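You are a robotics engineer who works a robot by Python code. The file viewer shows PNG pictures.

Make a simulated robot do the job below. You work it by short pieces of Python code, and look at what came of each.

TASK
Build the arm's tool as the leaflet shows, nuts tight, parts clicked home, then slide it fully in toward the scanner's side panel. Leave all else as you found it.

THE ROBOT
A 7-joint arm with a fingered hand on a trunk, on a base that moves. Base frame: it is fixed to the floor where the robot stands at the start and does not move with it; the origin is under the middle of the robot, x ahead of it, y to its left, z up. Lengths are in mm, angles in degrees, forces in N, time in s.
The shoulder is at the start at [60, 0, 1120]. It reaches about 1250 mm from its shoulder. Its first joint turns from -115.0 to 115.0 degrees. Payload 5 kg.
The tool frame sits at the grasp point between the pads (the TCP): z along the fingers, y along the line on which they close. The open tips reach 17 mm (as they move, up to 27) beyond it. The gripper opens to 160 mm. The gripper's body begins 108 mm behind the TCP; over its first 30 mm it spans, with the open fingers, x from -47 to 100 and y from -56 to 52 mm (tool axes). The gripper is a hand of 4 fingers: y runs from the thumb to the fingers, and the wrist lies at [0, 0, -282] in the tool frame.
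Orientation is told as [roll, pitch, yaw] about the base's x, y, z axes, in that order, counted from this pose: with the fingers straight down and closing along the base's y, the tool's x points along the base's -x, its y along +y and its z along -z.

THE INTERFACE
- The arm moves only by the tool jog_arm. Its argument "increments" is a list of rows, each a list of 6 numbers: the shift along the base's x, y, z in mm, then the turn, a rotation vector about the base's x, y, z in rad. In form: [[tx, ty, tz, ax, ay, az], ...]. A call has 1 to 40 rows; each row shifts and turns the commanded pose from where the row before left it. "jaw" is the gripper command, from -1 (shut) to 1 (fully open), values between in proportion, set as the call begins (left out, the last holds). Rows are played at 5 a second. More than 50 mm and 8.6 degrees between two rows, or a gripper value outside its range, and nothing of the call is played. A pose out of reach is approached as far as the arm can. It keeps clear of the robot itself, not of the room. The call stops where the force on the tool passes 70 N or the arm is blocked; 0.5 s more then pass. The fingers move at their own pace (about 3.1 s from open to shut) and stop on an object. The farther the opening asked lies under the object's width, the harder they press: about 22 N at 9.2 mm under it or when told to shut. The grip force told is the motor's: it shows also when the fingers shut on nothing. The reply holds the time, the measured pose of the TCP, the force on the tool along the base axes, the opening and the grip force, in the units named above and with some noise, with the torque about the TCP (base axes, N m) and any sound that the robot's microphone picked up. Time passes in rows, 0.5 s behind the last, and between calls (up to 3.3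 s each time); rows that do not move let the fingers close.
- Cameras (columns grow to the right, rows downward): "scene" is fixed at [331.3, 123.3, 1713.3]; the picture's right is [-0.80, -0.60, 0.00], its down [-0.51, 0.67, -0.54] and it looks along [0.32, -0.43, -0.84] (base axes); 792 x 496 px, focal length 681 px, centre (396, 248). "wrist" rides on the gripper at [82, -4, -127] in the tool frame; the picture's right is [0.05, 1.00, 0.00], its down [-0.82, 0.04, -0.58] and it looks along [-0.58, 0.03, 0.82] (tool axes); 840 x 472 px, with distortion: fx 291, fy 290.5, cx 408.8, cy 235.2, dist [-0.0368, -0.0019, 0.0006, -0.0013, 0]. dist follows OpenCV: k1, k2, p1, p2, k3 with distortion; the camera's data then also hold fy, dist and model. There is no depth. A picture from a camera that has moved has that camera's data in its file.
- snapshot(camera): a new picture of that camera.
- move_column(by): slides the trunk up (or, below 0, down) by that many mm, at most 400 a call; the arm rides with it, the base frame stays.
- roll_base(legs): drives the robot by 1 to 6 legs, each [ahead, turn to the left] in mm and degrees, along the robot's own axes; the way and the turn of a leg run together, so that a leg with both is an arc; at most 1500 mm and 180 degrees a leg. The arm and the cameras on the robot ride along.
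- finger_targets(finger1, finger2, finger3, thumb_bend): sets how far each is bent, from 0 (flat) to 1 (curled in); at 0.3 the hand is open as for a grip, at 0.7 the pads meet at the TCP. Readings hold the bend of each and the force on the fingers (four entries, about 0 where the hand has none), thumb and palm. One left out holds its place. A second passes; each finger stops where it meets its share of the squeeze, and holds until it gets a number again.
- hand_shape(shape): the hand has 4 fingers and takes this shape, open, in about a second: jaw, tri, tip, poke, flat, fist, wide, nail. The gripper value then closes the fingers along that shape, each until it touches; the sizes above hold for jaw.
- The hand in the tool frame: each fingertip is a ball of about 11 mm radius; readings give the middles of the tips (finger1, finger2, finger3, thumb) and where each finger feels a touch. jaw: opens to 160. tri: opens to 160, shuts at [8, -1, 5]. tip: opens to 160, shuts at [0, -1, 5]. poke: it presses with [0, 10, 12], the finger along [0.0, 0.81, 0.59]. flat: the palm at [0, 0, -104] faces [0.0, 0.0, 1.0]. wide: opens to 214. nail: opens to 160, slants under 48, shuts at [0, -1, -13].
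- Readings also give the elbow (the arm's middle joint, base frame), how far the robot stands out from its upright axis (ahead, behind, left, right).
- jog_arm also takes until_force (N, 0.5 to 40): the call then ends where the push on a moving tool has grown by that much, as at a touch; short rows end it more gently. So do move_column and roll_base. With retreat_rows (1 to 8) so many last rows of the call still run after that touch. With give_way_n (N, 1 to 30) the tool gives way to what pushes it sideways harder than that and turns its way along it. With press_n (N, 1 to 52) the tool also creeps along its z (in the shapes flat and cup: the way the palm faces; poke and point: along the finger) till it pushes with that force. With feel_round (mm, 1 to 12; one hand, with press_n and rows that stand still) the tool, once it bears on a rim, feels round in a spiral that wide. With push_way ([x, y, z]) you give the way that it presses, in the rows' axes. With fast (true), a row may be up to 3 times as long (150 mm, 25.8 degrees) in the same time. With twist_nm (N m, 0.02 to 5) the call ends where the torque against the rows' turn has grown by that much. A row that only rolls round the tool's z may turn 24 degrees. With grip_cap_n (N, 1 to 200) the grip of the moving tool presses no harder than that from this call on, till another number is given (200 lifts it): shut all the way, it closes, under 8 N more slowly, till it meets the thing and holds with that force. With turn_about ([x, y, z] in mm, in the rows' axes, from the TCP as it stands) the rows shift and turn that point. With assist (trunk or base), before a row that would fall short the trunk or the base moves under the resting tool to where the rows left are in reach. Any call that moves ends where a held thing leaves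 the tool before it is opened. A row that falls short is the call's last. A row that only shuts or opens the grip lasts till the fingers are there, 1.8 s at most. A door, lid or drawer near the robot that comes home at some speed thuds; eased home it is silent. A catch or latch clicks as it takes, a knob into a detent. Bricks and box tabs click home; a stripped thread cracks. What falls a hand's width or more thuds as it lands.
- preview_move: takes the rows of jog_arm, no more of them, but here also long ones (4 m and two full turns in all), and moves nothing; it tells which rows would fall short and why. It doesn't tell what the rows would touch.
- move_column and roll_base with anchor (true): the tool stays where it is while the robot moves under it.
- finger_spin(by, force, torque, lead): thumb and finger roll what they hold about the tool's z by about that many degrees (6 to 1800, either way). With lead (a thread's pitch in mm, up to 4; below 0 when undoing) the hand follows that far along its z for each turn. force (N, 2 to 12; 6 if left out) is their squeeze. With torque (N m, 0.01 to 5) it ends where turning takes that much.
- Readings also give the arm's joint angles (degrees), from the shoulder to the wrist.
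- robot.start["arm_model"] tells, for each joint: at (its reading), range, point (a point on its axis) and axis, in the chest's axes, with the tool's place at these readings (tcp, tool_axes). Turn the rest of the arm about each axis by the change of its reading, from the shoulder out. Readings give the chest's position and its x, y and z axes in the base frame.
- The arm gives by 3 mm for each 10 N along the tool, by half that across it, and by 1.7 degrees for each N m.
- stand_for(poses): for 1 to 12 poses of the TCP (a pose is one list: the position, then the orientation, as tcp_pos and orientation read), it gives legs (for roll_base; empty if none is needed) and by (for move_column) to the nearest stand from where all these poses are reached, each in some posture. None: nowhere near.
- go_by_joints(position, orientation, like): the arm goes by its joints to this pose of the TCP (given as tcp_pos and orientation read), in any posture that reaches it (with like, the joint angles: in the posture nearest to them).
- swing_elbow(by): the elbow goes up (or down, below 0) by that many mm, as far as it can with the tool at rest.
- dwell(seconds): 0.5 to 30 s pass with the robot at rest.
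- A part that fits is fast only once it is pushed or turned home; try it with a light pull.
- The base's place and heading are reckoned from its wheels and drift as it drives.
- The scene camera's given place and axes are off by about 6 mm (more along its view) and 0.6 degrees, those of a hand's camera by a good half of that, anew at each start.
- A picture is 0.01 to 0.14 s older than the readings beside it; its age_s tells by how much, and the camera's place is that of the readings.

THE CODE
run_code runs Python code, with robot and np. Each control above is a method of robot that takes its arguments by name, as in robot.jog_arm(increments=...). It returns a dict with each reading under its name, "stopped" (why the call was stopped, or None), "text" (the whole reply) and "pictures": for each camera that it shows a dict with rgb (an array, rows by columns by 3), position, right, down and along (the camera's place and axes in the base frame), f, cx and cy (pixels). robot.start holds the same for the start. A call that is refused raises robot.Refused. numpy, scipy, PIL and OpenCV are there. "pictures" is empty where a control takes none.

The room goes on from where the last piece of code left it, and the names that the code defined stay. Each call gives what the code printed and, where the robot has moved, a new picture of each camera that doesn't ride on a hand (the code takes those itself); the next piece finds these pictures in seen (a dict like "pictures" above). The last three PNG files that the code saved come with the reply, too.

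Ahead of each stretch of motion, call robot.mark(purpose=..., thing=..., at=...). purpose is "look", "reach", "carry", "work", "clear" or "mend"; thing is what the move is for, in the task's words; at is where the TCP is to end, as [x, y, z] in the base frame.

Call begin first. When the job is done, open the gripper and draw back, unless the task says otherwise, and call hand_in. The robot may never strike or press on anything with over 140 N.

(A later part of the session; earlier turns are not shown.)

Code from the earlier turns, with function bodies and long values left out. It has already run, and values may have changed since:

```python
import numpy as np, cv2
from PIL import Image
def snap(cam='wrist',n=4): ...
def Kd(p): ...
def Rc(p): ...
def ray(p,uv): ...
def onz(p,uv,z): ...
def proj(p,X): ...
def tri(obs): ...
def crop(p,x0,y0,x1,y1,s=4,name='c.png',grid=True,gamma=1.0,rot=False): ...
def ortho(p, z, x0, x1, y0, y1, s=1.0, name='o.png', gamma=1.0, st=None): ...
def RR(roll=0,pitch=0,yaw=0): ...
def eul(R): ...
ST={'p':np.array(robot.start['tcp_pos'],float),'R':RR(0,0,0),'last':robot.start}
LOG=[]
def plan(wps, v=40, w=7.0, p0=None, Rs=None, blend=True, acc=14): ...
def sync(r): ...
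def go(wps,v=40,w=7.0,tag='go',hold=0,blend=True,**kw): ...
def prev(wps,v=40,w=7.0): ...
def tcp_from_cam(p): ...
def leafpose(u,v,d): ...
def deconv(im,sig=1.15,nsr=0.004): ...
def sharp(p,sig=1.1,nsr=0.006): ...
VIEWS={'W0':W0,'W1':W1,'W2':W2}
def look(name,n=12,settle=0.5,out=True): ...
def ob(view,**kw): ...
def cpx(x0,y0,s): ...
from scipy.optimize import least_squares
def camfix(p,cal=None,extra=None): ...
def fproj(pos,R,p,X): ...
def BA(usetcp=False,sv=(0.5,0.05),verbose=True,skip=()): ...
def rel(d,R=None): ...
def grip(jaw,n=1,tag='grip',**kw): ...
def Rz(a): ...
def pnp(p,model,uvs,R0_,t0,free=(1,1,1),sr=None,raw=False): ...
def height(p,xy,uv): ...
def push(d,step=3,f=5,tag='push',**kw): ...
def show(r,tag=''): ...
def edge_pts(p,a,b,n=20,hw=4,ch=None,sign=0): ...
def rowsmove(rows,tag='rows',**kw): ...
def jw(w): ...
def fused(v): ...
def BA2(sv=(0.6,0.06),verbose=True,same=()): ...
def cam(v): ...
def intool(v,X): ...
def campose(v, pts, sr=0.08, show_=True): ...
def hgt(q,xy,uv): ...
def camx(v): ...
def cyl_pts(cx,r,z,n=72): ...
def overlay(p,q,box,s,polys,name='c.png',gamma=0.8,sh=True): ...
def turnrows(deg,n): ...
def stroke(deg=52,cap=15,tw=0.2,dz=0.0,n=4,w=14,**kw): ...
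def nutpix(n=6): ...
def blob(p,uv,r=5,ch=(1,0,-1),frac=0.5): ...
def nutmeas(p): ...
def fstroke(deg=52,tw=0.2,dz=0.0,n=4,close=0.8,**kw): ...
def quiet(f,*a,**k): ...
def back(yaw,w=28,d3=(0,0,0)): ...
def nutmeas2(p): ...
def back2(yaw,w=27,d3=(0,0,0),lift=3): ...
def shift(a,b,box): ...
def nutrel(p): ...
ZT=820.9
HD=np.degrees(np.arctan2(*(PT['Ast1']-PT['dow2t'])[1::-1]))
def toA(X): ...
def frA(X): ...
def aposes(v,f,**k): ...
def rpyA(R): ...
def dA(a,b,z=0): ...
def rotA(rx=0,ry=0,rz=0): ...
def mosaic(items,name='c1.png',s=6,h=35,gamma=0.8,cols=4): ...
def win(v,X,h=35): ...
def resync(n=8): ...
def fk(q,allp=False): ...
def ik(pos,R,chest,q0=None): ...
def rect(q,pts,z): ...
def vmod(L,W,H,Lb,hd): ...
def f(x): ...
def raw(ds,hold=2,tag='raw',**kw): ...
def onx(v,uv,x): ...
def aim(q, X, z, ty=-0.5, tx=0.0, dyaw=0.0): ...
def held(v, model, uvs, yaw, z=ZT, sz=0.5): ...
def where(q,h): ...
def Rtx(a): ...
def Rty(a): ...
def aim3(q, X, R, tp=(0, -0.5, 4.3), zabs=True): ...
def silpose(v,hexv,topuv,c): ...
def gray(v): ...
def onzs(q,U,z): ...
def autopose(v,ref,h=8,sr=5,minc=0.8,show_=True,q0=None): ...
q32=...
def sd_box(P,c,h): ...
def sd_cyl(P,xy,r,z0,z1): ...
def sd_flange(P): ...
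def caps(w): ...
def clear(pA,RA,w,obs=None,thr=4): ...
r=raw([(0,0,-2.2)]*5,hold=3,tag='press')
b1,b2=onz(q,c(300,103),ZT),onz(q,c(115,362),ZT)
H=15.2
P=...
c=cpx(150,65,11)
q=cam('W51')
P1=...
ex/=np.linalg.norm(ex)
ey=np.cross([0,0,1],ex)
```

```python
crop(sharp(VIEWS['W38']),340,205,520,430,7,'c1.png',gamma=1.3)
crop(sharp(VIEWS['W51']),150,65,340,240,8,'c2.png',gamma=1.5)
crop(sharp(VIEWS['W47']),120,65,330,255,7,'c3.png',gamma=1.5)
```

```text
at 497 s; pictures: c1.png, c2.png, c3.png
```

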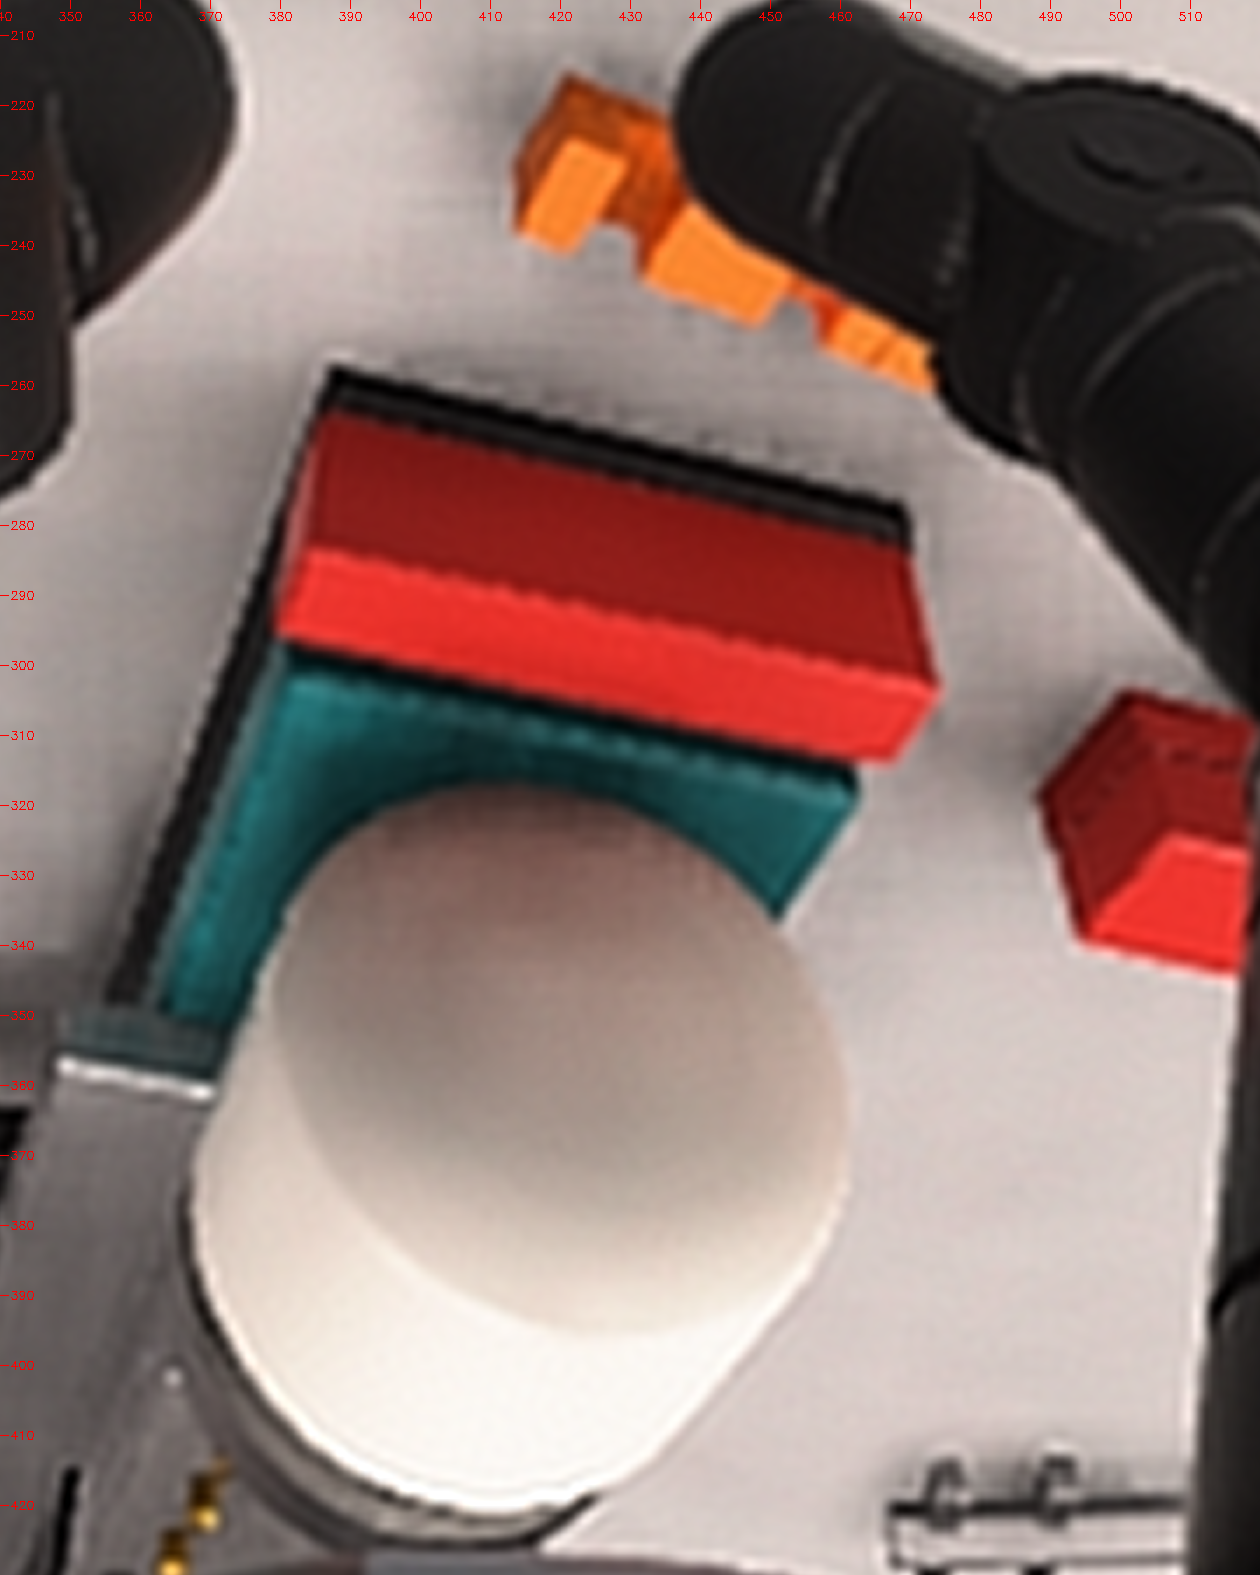

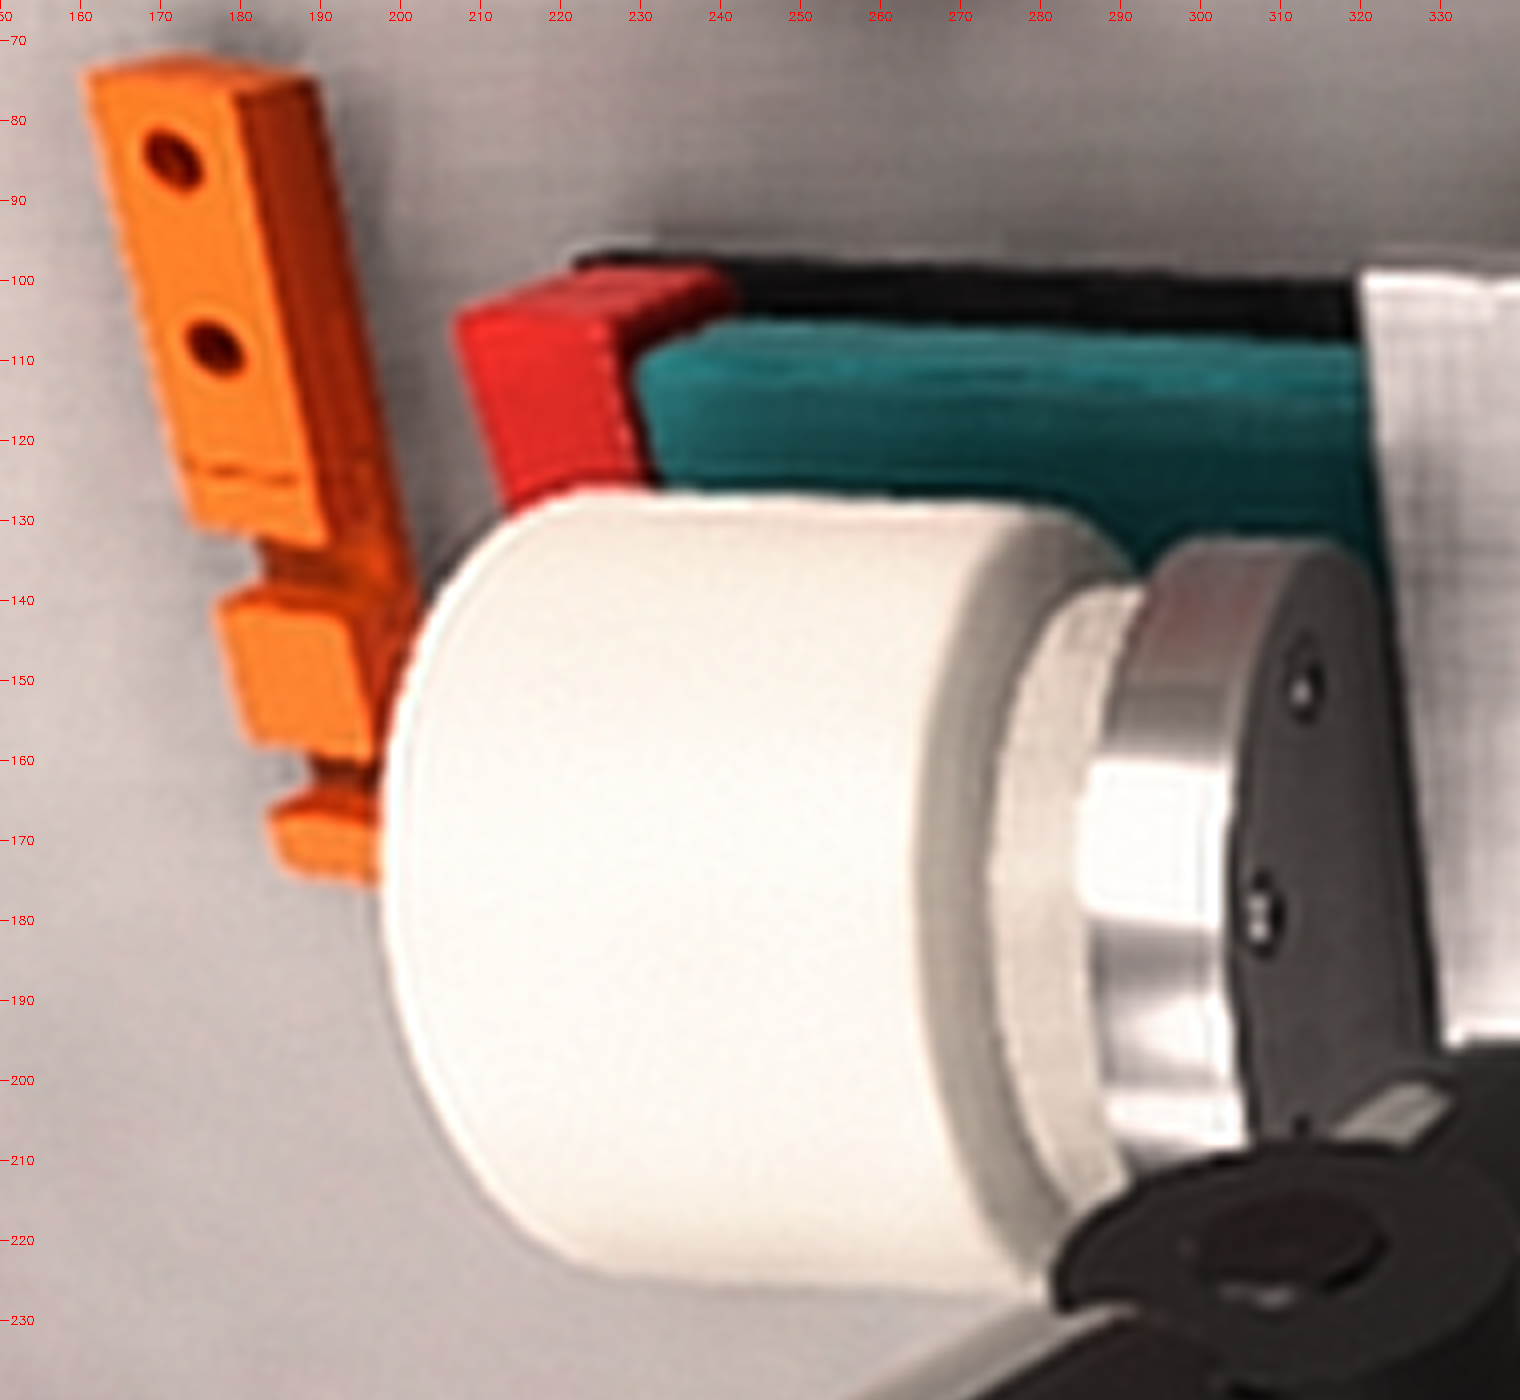

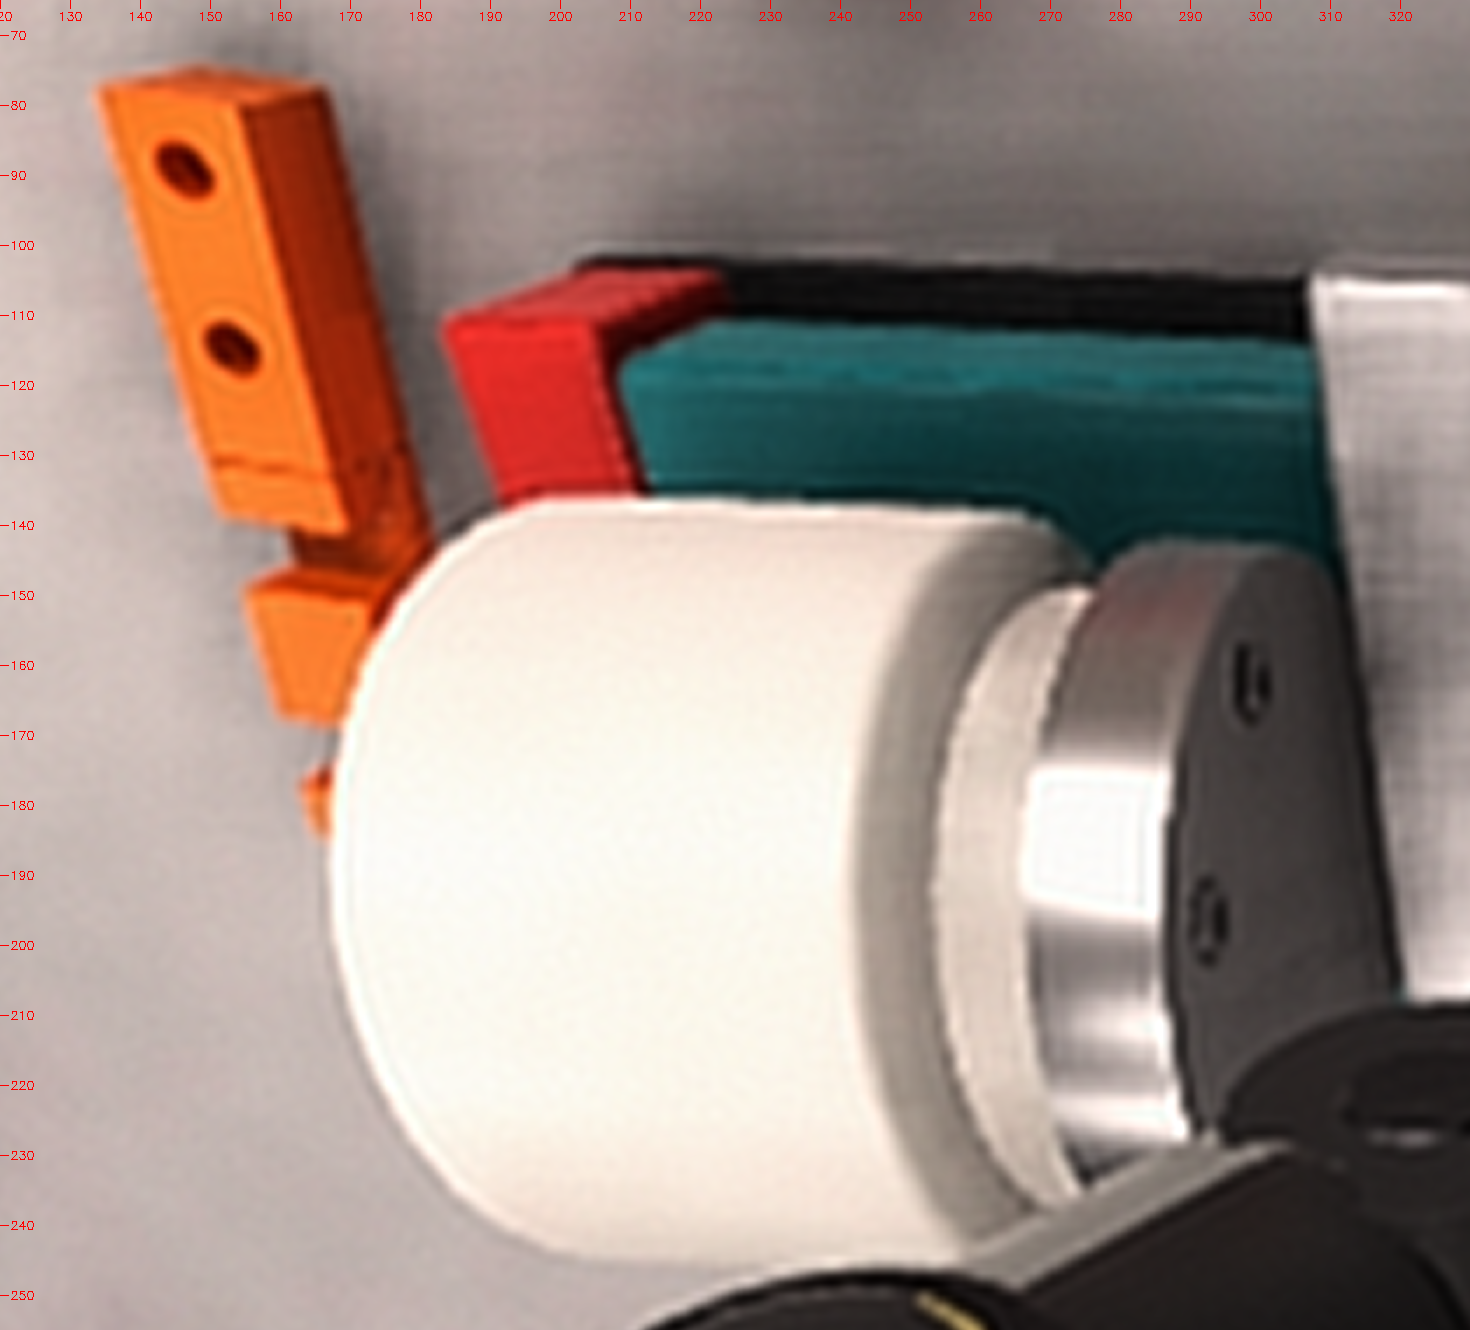

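```python
a=cpx(340,205,7);b=cpx(150,65,8);d=cpx(120,65,7);q38,q51,q47=cam('W38'),cam('W51'),cam('W47')
X,e=tri([(q38,a(942,684)),(q51,b(453,315)),(q47,d(440,318))]);print('stop top rear far',X,toA(X),e)
X,e=tri([(q38,a(890,765)),(q51,b(607,318)),(q47,d(590,320))]);print('stop top front far',X,toA(X),e)
print('near',toA(onz(q38,a(305,548),X[2])))
obs=[(q38,a(*u)) for u in [(520,785),(700,835),(820,1000),(852,1130),(760,1305),(620,1338),(420,1250),(300,1090),(272,960),(380,825)]]+[(q51,b(*u)) for u in [(383,880),(400,680),(460,555),(420,1080),(500,1220)]]+[(q47,d(*u)) for u in [(330,870),(360,670),(440,545),(380,1090),(470,1215)]]
def f(x):
    r=[]
    for q,u in obs:
        o,v=ray(q,u);o=toA(o);v=v@Rz(HD);P=o+v*(x[0]-o[0])/v[0];r.append(np.hypot(P[1],P[2]-x[1])-x[2])
    return r
s=least_squares(f,[-250,38,38]);print('cyl rear face a, zc, r',s.x,np.round(s.fun,1))
obs=[(q51,b(*u)) for u in [(1226,880),(1245,660),(1290,560),(1240,1100)]]+[(q47,d(*u)) for u in [(1165,880),(1190,680),(1245,575),(1180,1100)]]
s2=least_squares(lambda x:f([x[0],s.x[1],x[1]]),[-174,33]);print('flange',s2.x,np.round(s2.fun,1))
print('finger1 pinch',toA(P1['h1']+36*np.array([-1,0.045,0])))
```

```text
stop top rear far [ 577.6  -176.84  853.5 ] [-273.     44.81  -19.45] [0.19, 0.69, 0.7]
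stop top front far [ 579.16 -193.77  854.1 ] [-255.99   45.01  -18.85] [0.15, 0.59, 0.56]
near [-272.07  -44.45  -18.85]
cyl rear face a, zc, r [-244.3    24.06   37.02] [-0.8  2.  -0.4  0.6  0.9  0.3 -1.3 -0.9  0.9 -1.7 -1.3 -0.4  0.4 -0.5  0.5 -0.3 -0.2  0.1  0.5  1.5]
flange [-172.81   36.77] [-1.1  0.8  0.3 -1.   0.6  0.5 -1.2  1.2]
finger1 pinch [-314.32   20.9   -36.85]
at 497 s; pictures: none, as the robot has not moved
```

```python
for v in ['W0','W1','W2','W3','W4','W10','W11','W28','W32']:
    rd=VIEWS[v].get('read',{});print(v,rd.get('shape'),rd.get('gripper_width'),rd.get('fingertips'),rd.get('bend'))
im=np.concatenate([crop(sharp(VIEWS[v]),480,140,740,330,3,None,gamma=0.6) for v in ['W3','W4']],1)
im2=np.concatenate([crop(sharp(VIEWS[v]),480,140,740,330,3,None,gamma=0.6) for v in ['W28','W32']],1)
Image.fromarray(np.concatenate([im,im2],0)).save('c1.png')
for l in LOG:
    r=l[1]
    if r.get('shape')=='jaw' and r['gripper_width']>60: print(l[0],r['clock'],r['gripper_width'],r['fingertips'][1],r['fingertips'][3])
```

```text
W0 None None None None
W1 None None None None
W2 None None None None
W3 jaw 159.9 [[29.9, 89.8, 6.4], [0.0, 89.9, 5.5], [-29.9, 90.4, 5.5], [0.5, -91.7, 2.8]] [0.3, 0.3, 0.3, 0.3]
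W4 jaw 87.7 [[29.9, 53.9, 5.9], [0.3, 54.8, 6.3], [-29.6, 54.3, 5.8], [-0.2, -57.4, 4.3]] [0.48, 0.48, 0.48, 0.48]
W10 tip 157.9 [[30.5, 112.3, -5.4], [0.0, 88.5, 5.8], [-30.7, 118.3, -8.7], [-0.4, -89.0, 5.0]] [0.1, 0.31, 0.07, 0.32]
W11 tip 44.4 [[29.6, 124.8, -15.5], [-0.1, 31.5, 6.3], [-30.4, 124.0, -13.7], [0.1, -34.4, 4.2]] [0.01, 0.59, 0.02, 0.59]
W28 jaw 85.2 [[30.2, 52.6, 6.6], [-0.3, 52.8, 5.9], [-29.9, 53.1, 6.5], [0.3, -56.0, 4.1]] [0.49, 0.49, 0.49, 0.49]
W32 jaw 53.2 [[29.9, 33.6, 6.4], [0.2, 34.1, 5.1], [-30.2, 34.2, 5.8], [0.7, -40.8, 4.1]] [0.58, 0.58, 0.58, 0.55]
go 2.5 159.9 [0.0, 89.9, 5.5] [0.5, -91.7, 2.8]
go 5.6 159.9 [0.0, 89.9, 5.5] [0.5, -91.7, 2.8]
go 11.1 159.9 [0.0, 89.9, 5.5] [0.5, -91.7, 2.8]
go 14.8 87.7 [0.3, 54.8, 6.3] [-0.2, -57.4, 4.3]
go 16.4 87.7 [0.3, 54.8, 6.3] [-0.2, -57.4, 4.3]
rows 33.8 78.1 [-0.1, 50.1, 5.9] [0.6, -52.5, 4.4]
shape 365.2 159.2 [0.5, 86.5, 7.8] [-0.2, -89.6, 5.9]
go 369.9 85.2 [-0.3, 52.8, 5.9] [0.3, -56.0, 4.1]
go 371.8 85.2 [-0.3, 52.8, 5.9] [0.3, -56.0, 4.1]
open 392.8 65.6 [0.0, 41.3, 5.4] [0.2, -46.9, 3.9]
go 393.9 67.1 [-0.5, 42.9, 6.0] [-0.3, -45.6, 3.8]
at 497 s; pictures: c1.png
```

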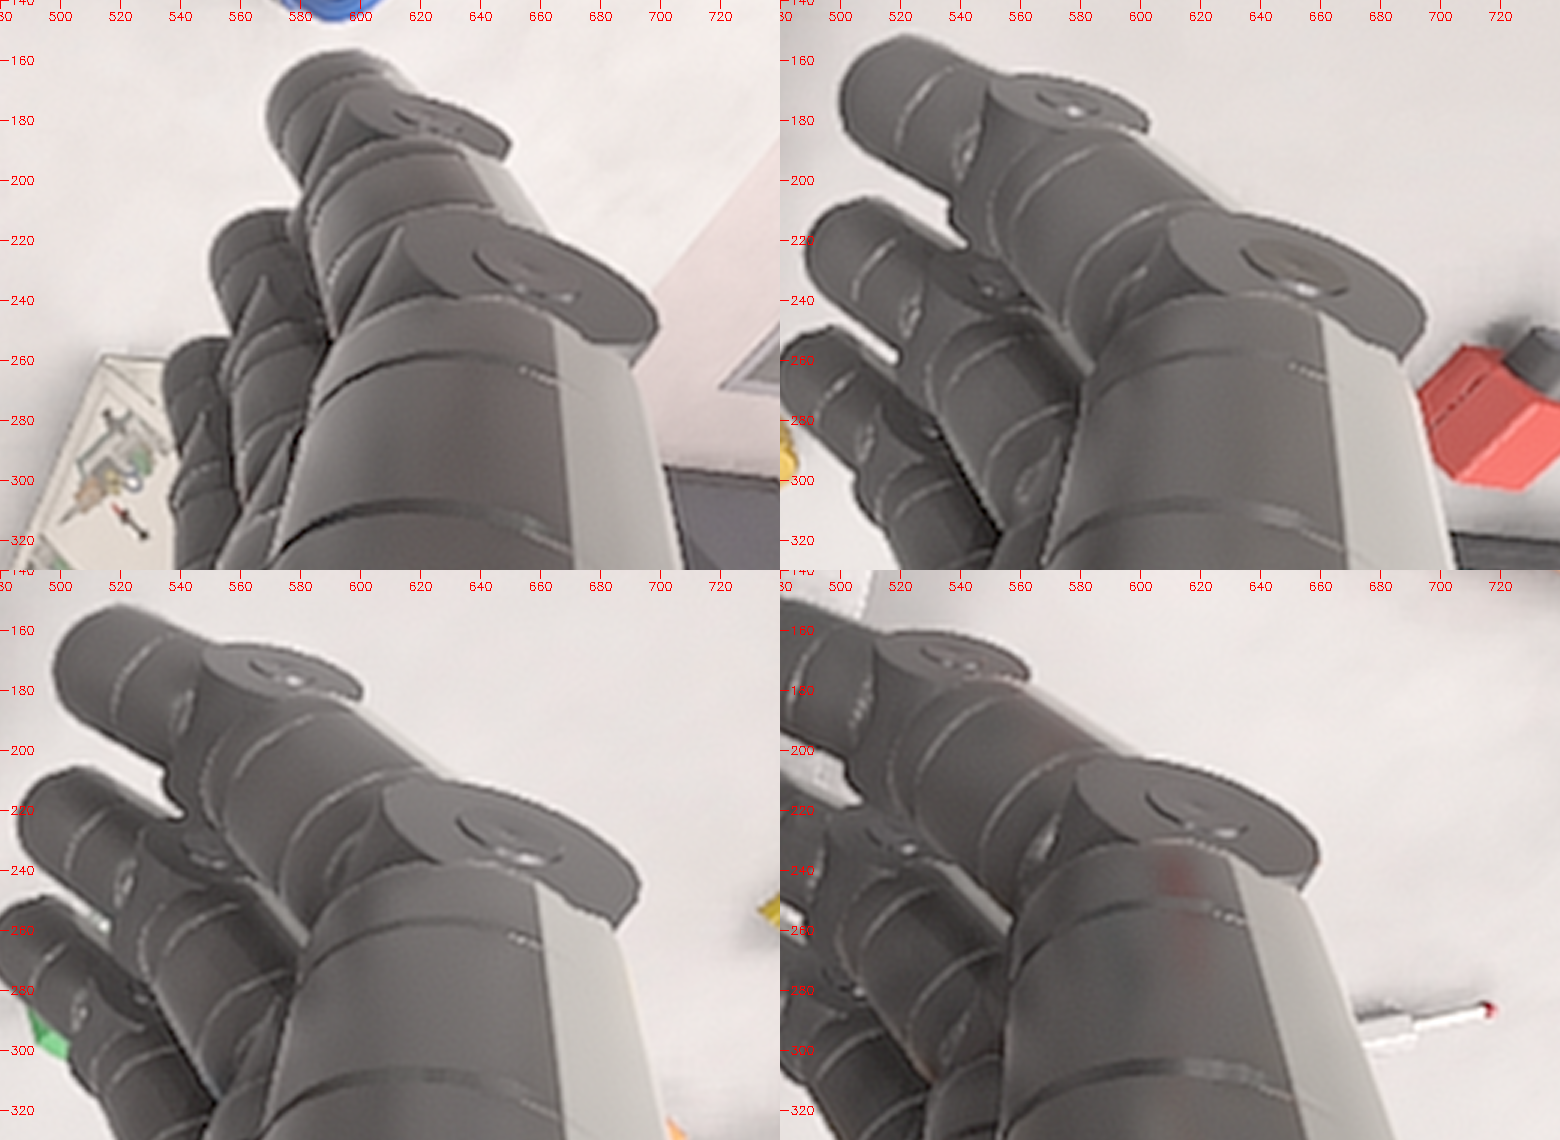

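```python
def mc(X,Y): return (480+(X%780)/3,140+(Y%570)/3)
for v,pts in [('W3',[(432,123),(535,280)]),('W4',[(1070,103),(1297,272)]),('W28',[(283,672),(512,842)]),('W32',[(953,658),(1197,815)])]:
    print(v,VIEWS[v]['read']['gripper_width'],VIEWS[v]['read']['fingertips'][0],[onx(v,mc(*u),x).round(1) for u,x in zip(pts,(40.5,42))])
```

```text
W3 159.9 [29.9, 89.8, 6.4] [array([ 40.5,  86.4, -20. ]), array([ 42. ,  71.1, -60.3])]
W4 87.7 [29.9, 53.9, 5.9] [array([ 40.5,  67.9, -16.3]), array([ 42. ,  70.1, -59. ])]
W28 85.2 [30.2, 52.6, 6.6] [array([ 40.5,  67. , -16.1]), array([ 42. ,  69.5, -59.1])]
W32 53.2 [29.9, 33.6, 6.4] [array([ 40.5,  52.3, -13.5]), array([ 42. ,  62.1, -54.9])]
at 497 s; pictures: none, as the robot has not moved
```

```python
robot.mark(purpose='clear',thing='brass silencer',at=[543,-305,992])
r=go([rel((0,2,55))],v=30)
p=look('W71',settle=0)
r=robot.hand_shape(shape='jaw');show(r,'shape')
hd1=177.5;e1=np.array([np.cos(np.radians(hd1)),np.sin(np.radians(hd1)),0]);n1=np.cross([0,0,1],e1)
ctr=np.array([586.2,-138.6,0])+35*e1;tg=ctr-61*n1;print(ctr,tg)
robot.mark(purpose='reach',thing='orange finger',at=[tg[0],tg[1],842])
r=go([((tg[0]-1,tg[1]-22,988),RR(0,0,hd1-360)),((tg[0],tg[1],950),None),((tg[0],tg[1],884),None)],v=35,jaw=jw(145),hold=1)
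p=look('W72',settle=0)
crop(sharp(p),440,90,620,300,7,'c1.png',gamma=1.0)
```

```text
go t 498.2 pos [541.0, -304.3, 993.7] ori [5.0, 0.1, -112.4] F [0.6, 0.4, 0.5] T [0.02, 0.04, -0.02] w 17.2 g 0.0
   err [-1.44  0.49  0.91] q [22.9, 20.9, -9.5, 114.6, 6.7, 40.0, -14.5]
W71 tcp [541.0, -304.3, 993.7] [5.0, 0.1, -112.4] camtcp [ 543.59 -305.18  994.08] [   5.05    0.2  -112.39] w 17.2 F [0.6, 0.4, 0.5]
shape t 499.1 pos [540.9, -304.0, 993.9] ori [4.9, 0.1, -112.4] F [1.2, -0.5, 0.6] T [0.01, 0.03, 0.0] w 159.8 g 0.0
[ 551.23 -137.07    0.  ] [553.89 -76.13   0.  ]
go t 502.9 pos [551.3, -77.7, 883.4] ori [-0.1, 0.1, 177.3] F [0.2, -0.8, 0.2] T [0.0, 0.0, -0.05] w 145.1 g 0.1
   err [-2.59 -1.57 -0.6 ] q [-7.0, 28.0, -17.9, 123.7, 16.7, 30.6, 69.1]
W72 tcp [551.3, -77.7, 883.4] [-0.1, 0.1, 177.3] camtcp [553.07 -78.87 882.43] [  0.     0.08 177.27] w 145.1 F [0.2, -0.8, 0.2]
at 503 s; pictures: scene, w.png, c1.png
```

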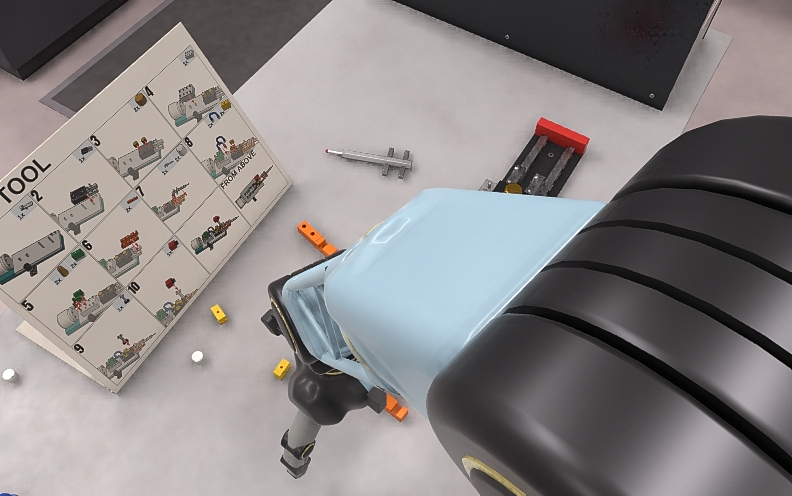

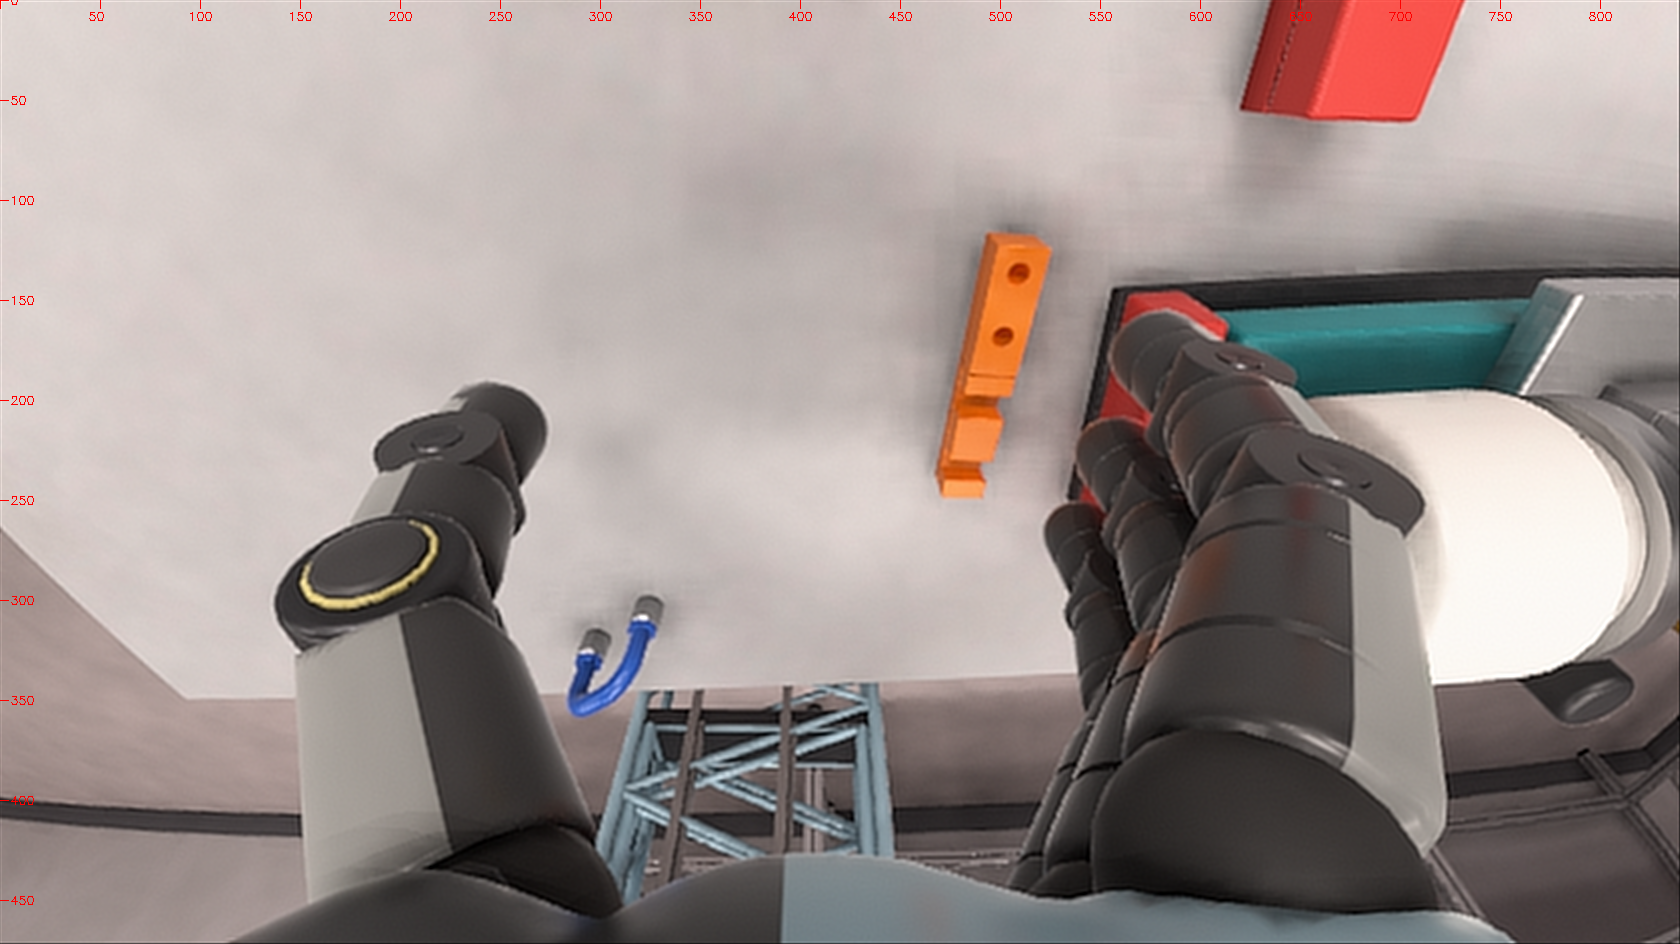

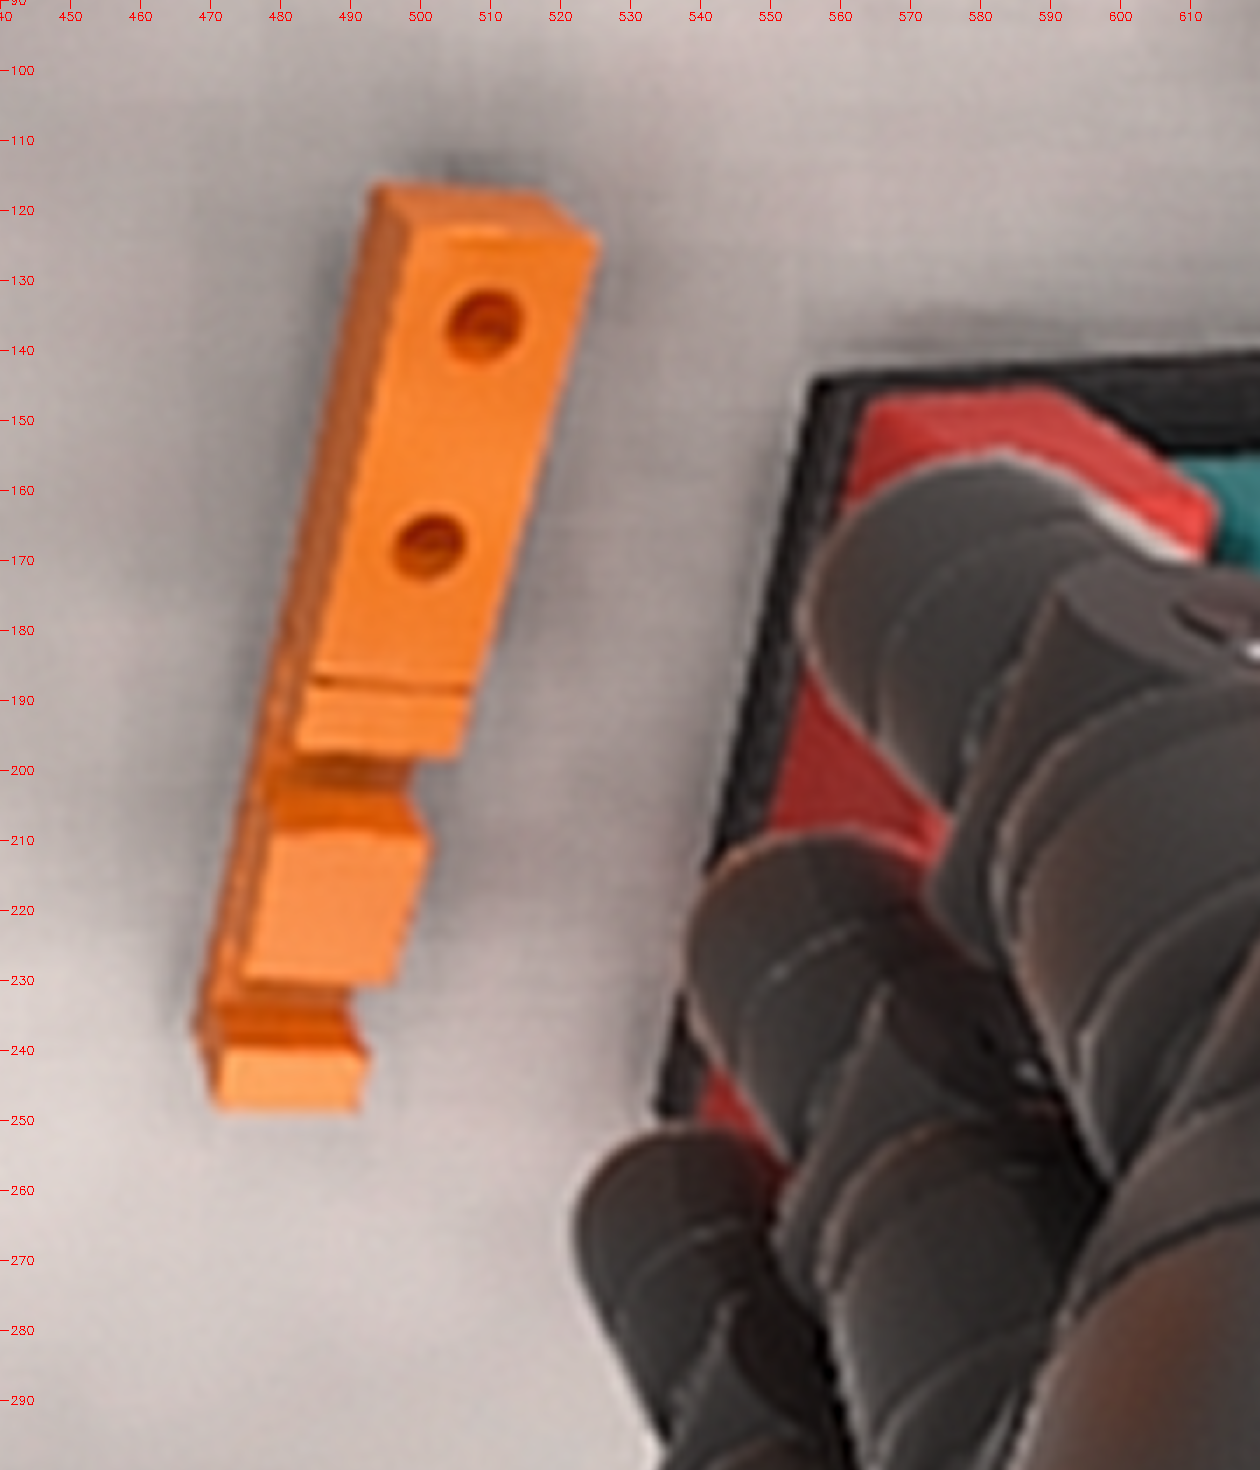

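```python
c=cpx(440,90,7);q=cam('W72');H=15.2
pts={'h1':(485,326),'h2':(429,547),'rL':(413,230),'rR':(603,237),'n4L':(294,752),'n4R':(461,758),'n3L':(273,830),'n3R':(433,835),'n2L':(241,980),'n2R':(393,985),'n1L':(225,1050),'n1R':(372,1054),'fL':(213,1110),'fR':(358,1112)}
P={k:onz(q,c(*u),ZT+H) for k,u in pts.items()}
ex=P['fL']+P['fR']-P['rL']-P['rR'];ex/=np.linalg.norm(ex);ey=np.cross([0,0,1],ex);print('head',np.degrees(np.arctan2(ex[1],ex[0])),eul(q['TR']))
for k,v in P.items(): print(k,round((v-P['h1'])@ex,1),round((v-P['h1'])@ey,1),((v-q['T'])@q['TR']).round(1))
print('H',hgt(q,P['rL'],c(373,182))[0]-ZT,hgt(q,P['rR'],c(548,194))[0]-ZT)
for u in [(812,376),(652,1110)]: print('rail',((onz(q,c(*u),ZT)-q['T'])@q['TR']).round(1))
print('stop',((onz(q,c(868,400),ZT+8)-q['T'])@q['TR']).round(1))
print(VIEWS['W72']['read']['fingertips'])
```

```text
head 176.9005316802783 [ -0.04   0.09 177.28]
h1 0.0 0.0 [36.  58.6 47.3]
h2 20.1 -0.1 [15.9 58.4 47.3]
rL -7.4 -8.0 [43.5 50.6 47.3]
rR -8.0 8.0 [44.  66.7 47.3]
n4L 41.7 -8.1 [-5.6 50.2 47.2]
n4R 41.3 8.3 [-5.3 66.6 47.2]
n3L 50.5 -8.4 [-14.4  49.8  47.2]
n3R 50.0 7.6 [-14.   65.9  47.2]
n2L 68.5 -8.2 [-32.5  50.   47.2]
n2R 68.2 7.9 [-32.2  66.   47.2]
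n1L 77.6 -8.1 [-41.6  49.9  47.2]
n1R 77.2 7.7 [-41.2  65.8  47.2]
fL 85.8 -7.9 [-49.7  50.1  47.2]
fR 85.1 8.0 [-49.1  66.   47.2]
H -0.13544746942852726 0.3684255770587015
rail [29.2 96.2 62.5]
rail [-58.5 107.1  62.3]
stop [29.7 97.9 54.5]
[[29.8, 83.2, 6.0], [0.3, 82.9, 5.7], [-30.7, 83.0, 6.9], [-0.1, -85.3, 3.8]]
at 503 s; pictures: none, as the robot has not moved
```

```python
d=q['TR']@np.array([1.0,-2.2,0]);d[2]=0
r=go([rel(d+[0,0,-14],Rz(-0.3)@ST['R']),rel(d+[0,0,-41.3])],v=14,hold=1,until_force=6)
if not r['stopped']:
    r=grip(-1,n=9)
p=look('W73',out=False); print(p['read']['touch'])
crop(sharp(p),330,110,500,330,7,'c1.png',gamma=0.9)
```

```text
go t 505.0 pos [553.2, -72.4, 843.5] ori [-0.1, -0.1, 177.2] F [0.3, 0.5, 0.1] T [0.0, -0.02, -0.02] w 145.1 g 0.1
   err [-1.8   1.58  0.8 ] q [-5.4, 32.1, -15.5, 123.9, 19.0, 26.2, 67.6]
grip t 512.1 pos [553.3, -73.0, 846.7] ori [-0.2, 0.1, 177.3] F [-0.8, 1.0, 11.4] T [0.13, -0.03, -0.01] w 7.8 g 22.0
   >> mean force: [-0.02, 0.15, 1.33] | touch: [[29.9, -0.8, 8.0], [0.2, -0.8, 8.4], [-30.1, -1.2, 7.4], [1.9, -10.6, 11.0]]
   tips [[30.2, 6.4, 4.9], [-0.3, 6.9, 5.0], [-29.6, 7.2, 4.8], [0.1, -13.9, 0.7]] ff [4.9, 4.3, 4.0, 0.0, 19.4, 0.0]
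W73 tcp [553.3, -73.1, 846.9] [-0.4, 0.0, 177.2] camtcp [553.17 -73.99 846.51] [ -0.28   0.29 177.22] w 6.8 F [-0.7, 2.1, 11.1]
[[30.1, -2.4, 7.5], [-0.2, -1.1, 7.6], [-30.1, -1.0, 9.4], [0.8, -11.7, 10.6]]
at 513 s; pictures: scene, c1.png
```

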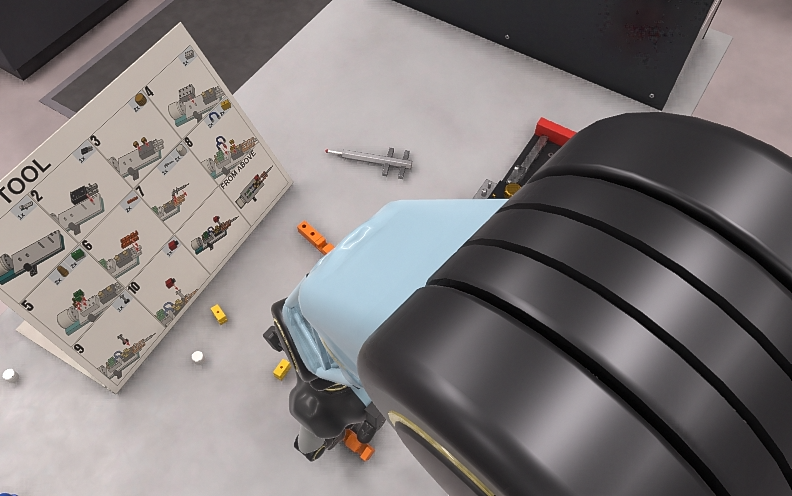

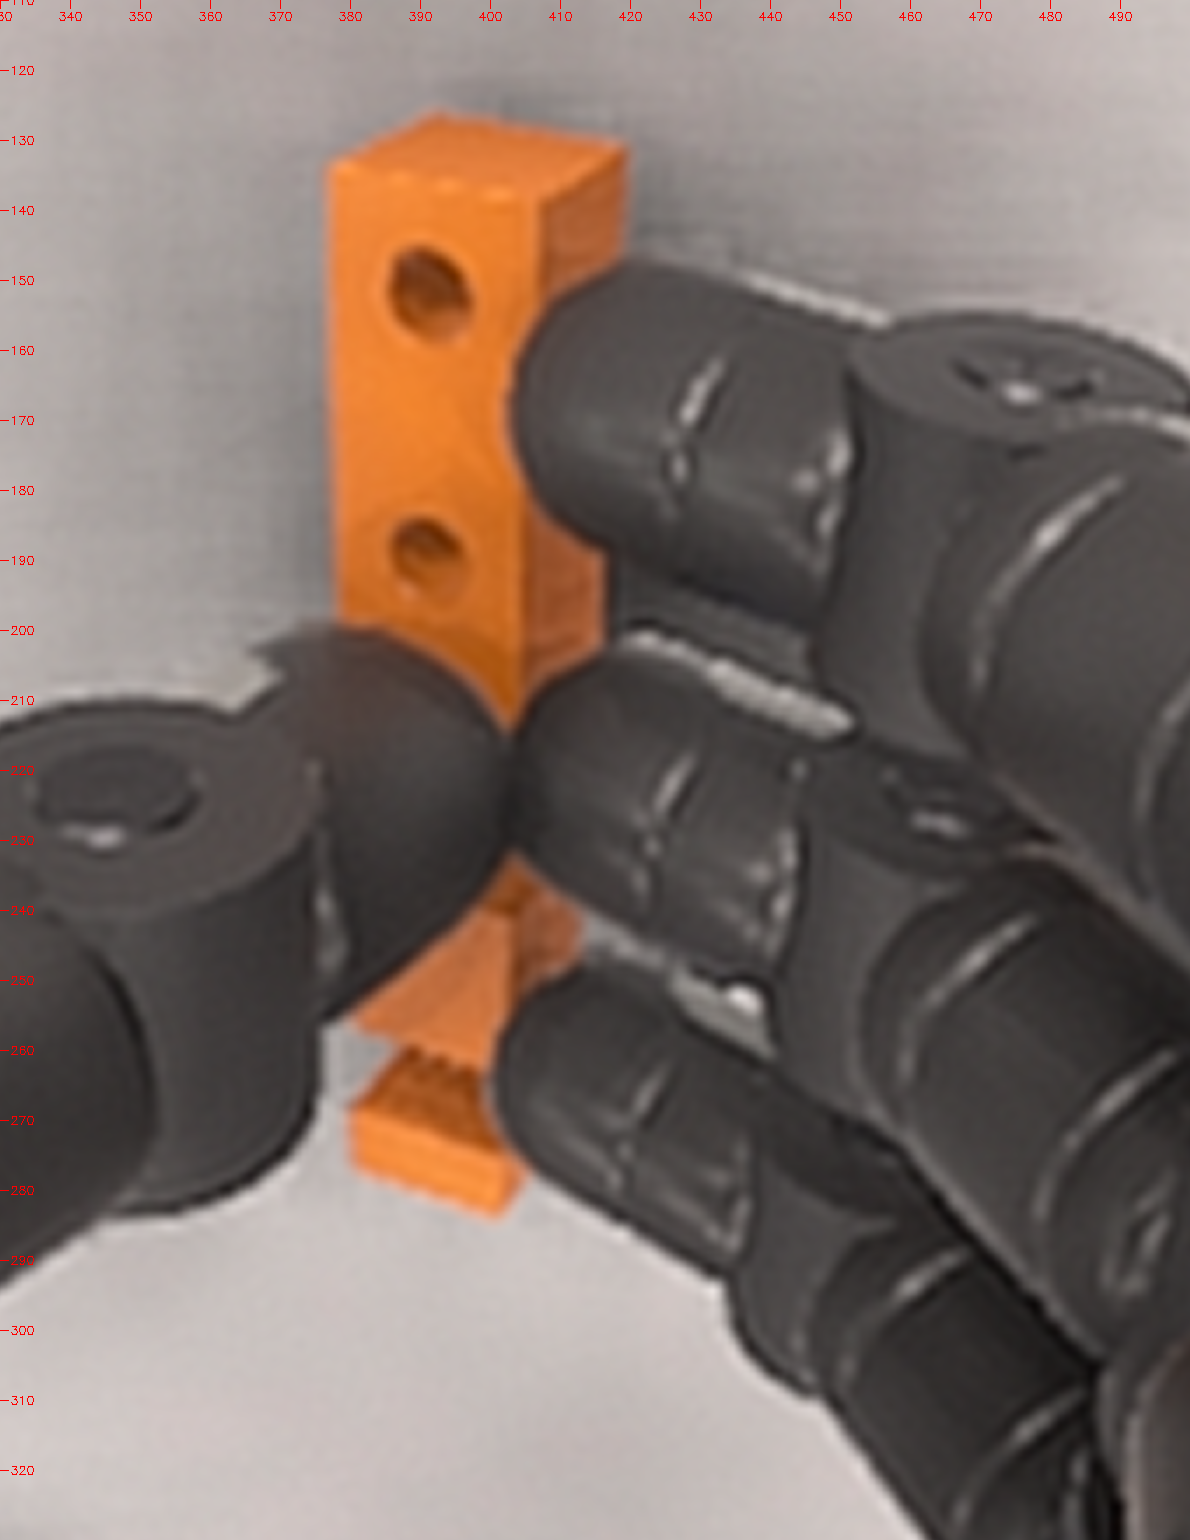

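```python
c=cpx(330,110,7);q=cam('W73')
OM={'h1':(0,0,15.2),'h2':(20,0,15.2),'rL':(-7.7,-8,15.2),'rR':(-7.7,8,15.2),'rL0':(-7.7,-8,0),'rR0':(-7.7,8,0),'fL':(85.6,-8,15.2),'fR':(85.6,8,15.2),'n4L':(41.4,-8,15.2),'n4R':(41.4,8,15.2),'n3L':(50.3,-8,15.2),'n3R':(50.3,8,15.2),'n2L':(68.4,-8,15.2),'n2R':(68.4,8,15.2),'n1L':(77.4,-8,15.2),'n1R':(77.4,8,15.2)}
F={'h1':(430,295),'h2':(428,558),'rL':(328,165),'rR':(540,198),'rL0':(437,112),'rR0':(630,145),'fL':(350,1166),'fR':(498,1220)}
t,R=pnp(q,[OM[k] for k in F],[c(*u) for u in F.values()],Rz(177),np.array([588,-75,823.]),raw=True)
for k in ['rL0','rR0','rL','rR']: X=t+R@np.array(OM[k]);print(k,X.round(1),((X-q['T'])@q['TR']).round(1))
```

```text
pnp t [589.33 -71.92 823.48] rpy [ 24.95  -0.12 177.83] sd [0.24 0.1  0.59 0.46 0.29 0.12] rms px 0.28
rL0 [597.3 -65.  820.1] [ 43.5 -10.5  27.1]
rR0 [596.8 -79.5 826.8] [43.7  4.  20.2]
rL [597.6 -58.6 833.9] [ 43.5 -17.   13.3]
rR [597.  -73.1 840.6] [43.7 -2.5  6.5]
at 513 s; pictures: none, as the robot has not moved
```

```python
robot.mark(purpose='mend',thing='orange finger',at=[553.3,-72.5,840])
r=grip(jw(32),n=2,tag='open')
p=look('W74',settle=0,out=False)
crop(sharp(p),330,110,500,330,7,'c1.png',gamma=0.9)
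```

```text
open t 515.3 pos [554.0, -71.7, 849.2] ori [-0.4, 0.0, 177.2] F [-0.2, -0.1, -0.1] T [-0.01, 0.02, 0.0] w 33.7 g 0.1
   >> mean force: [-0.06, -0.23, 1.39]
   tips [[29.8, 25.7, 6.2], [-0.6, 26.1, 5.7], [-29.7, 26.7, 5.7], [-0.3, -29.2, 4.4]] ff [0.1, 0.0, 0.1, 0.0, 0.1, 0.0]
W74 tcp [554.0, -71.7, 849.2] [-0.4, 0.0, 177.2] camtcp [553.24 -73.2  847.76] [ -0.31   0.19 177.21] w 33.7 F [-0.2, -0.1, -0.1]
at 515 s; pictures: scene, c1.png
```

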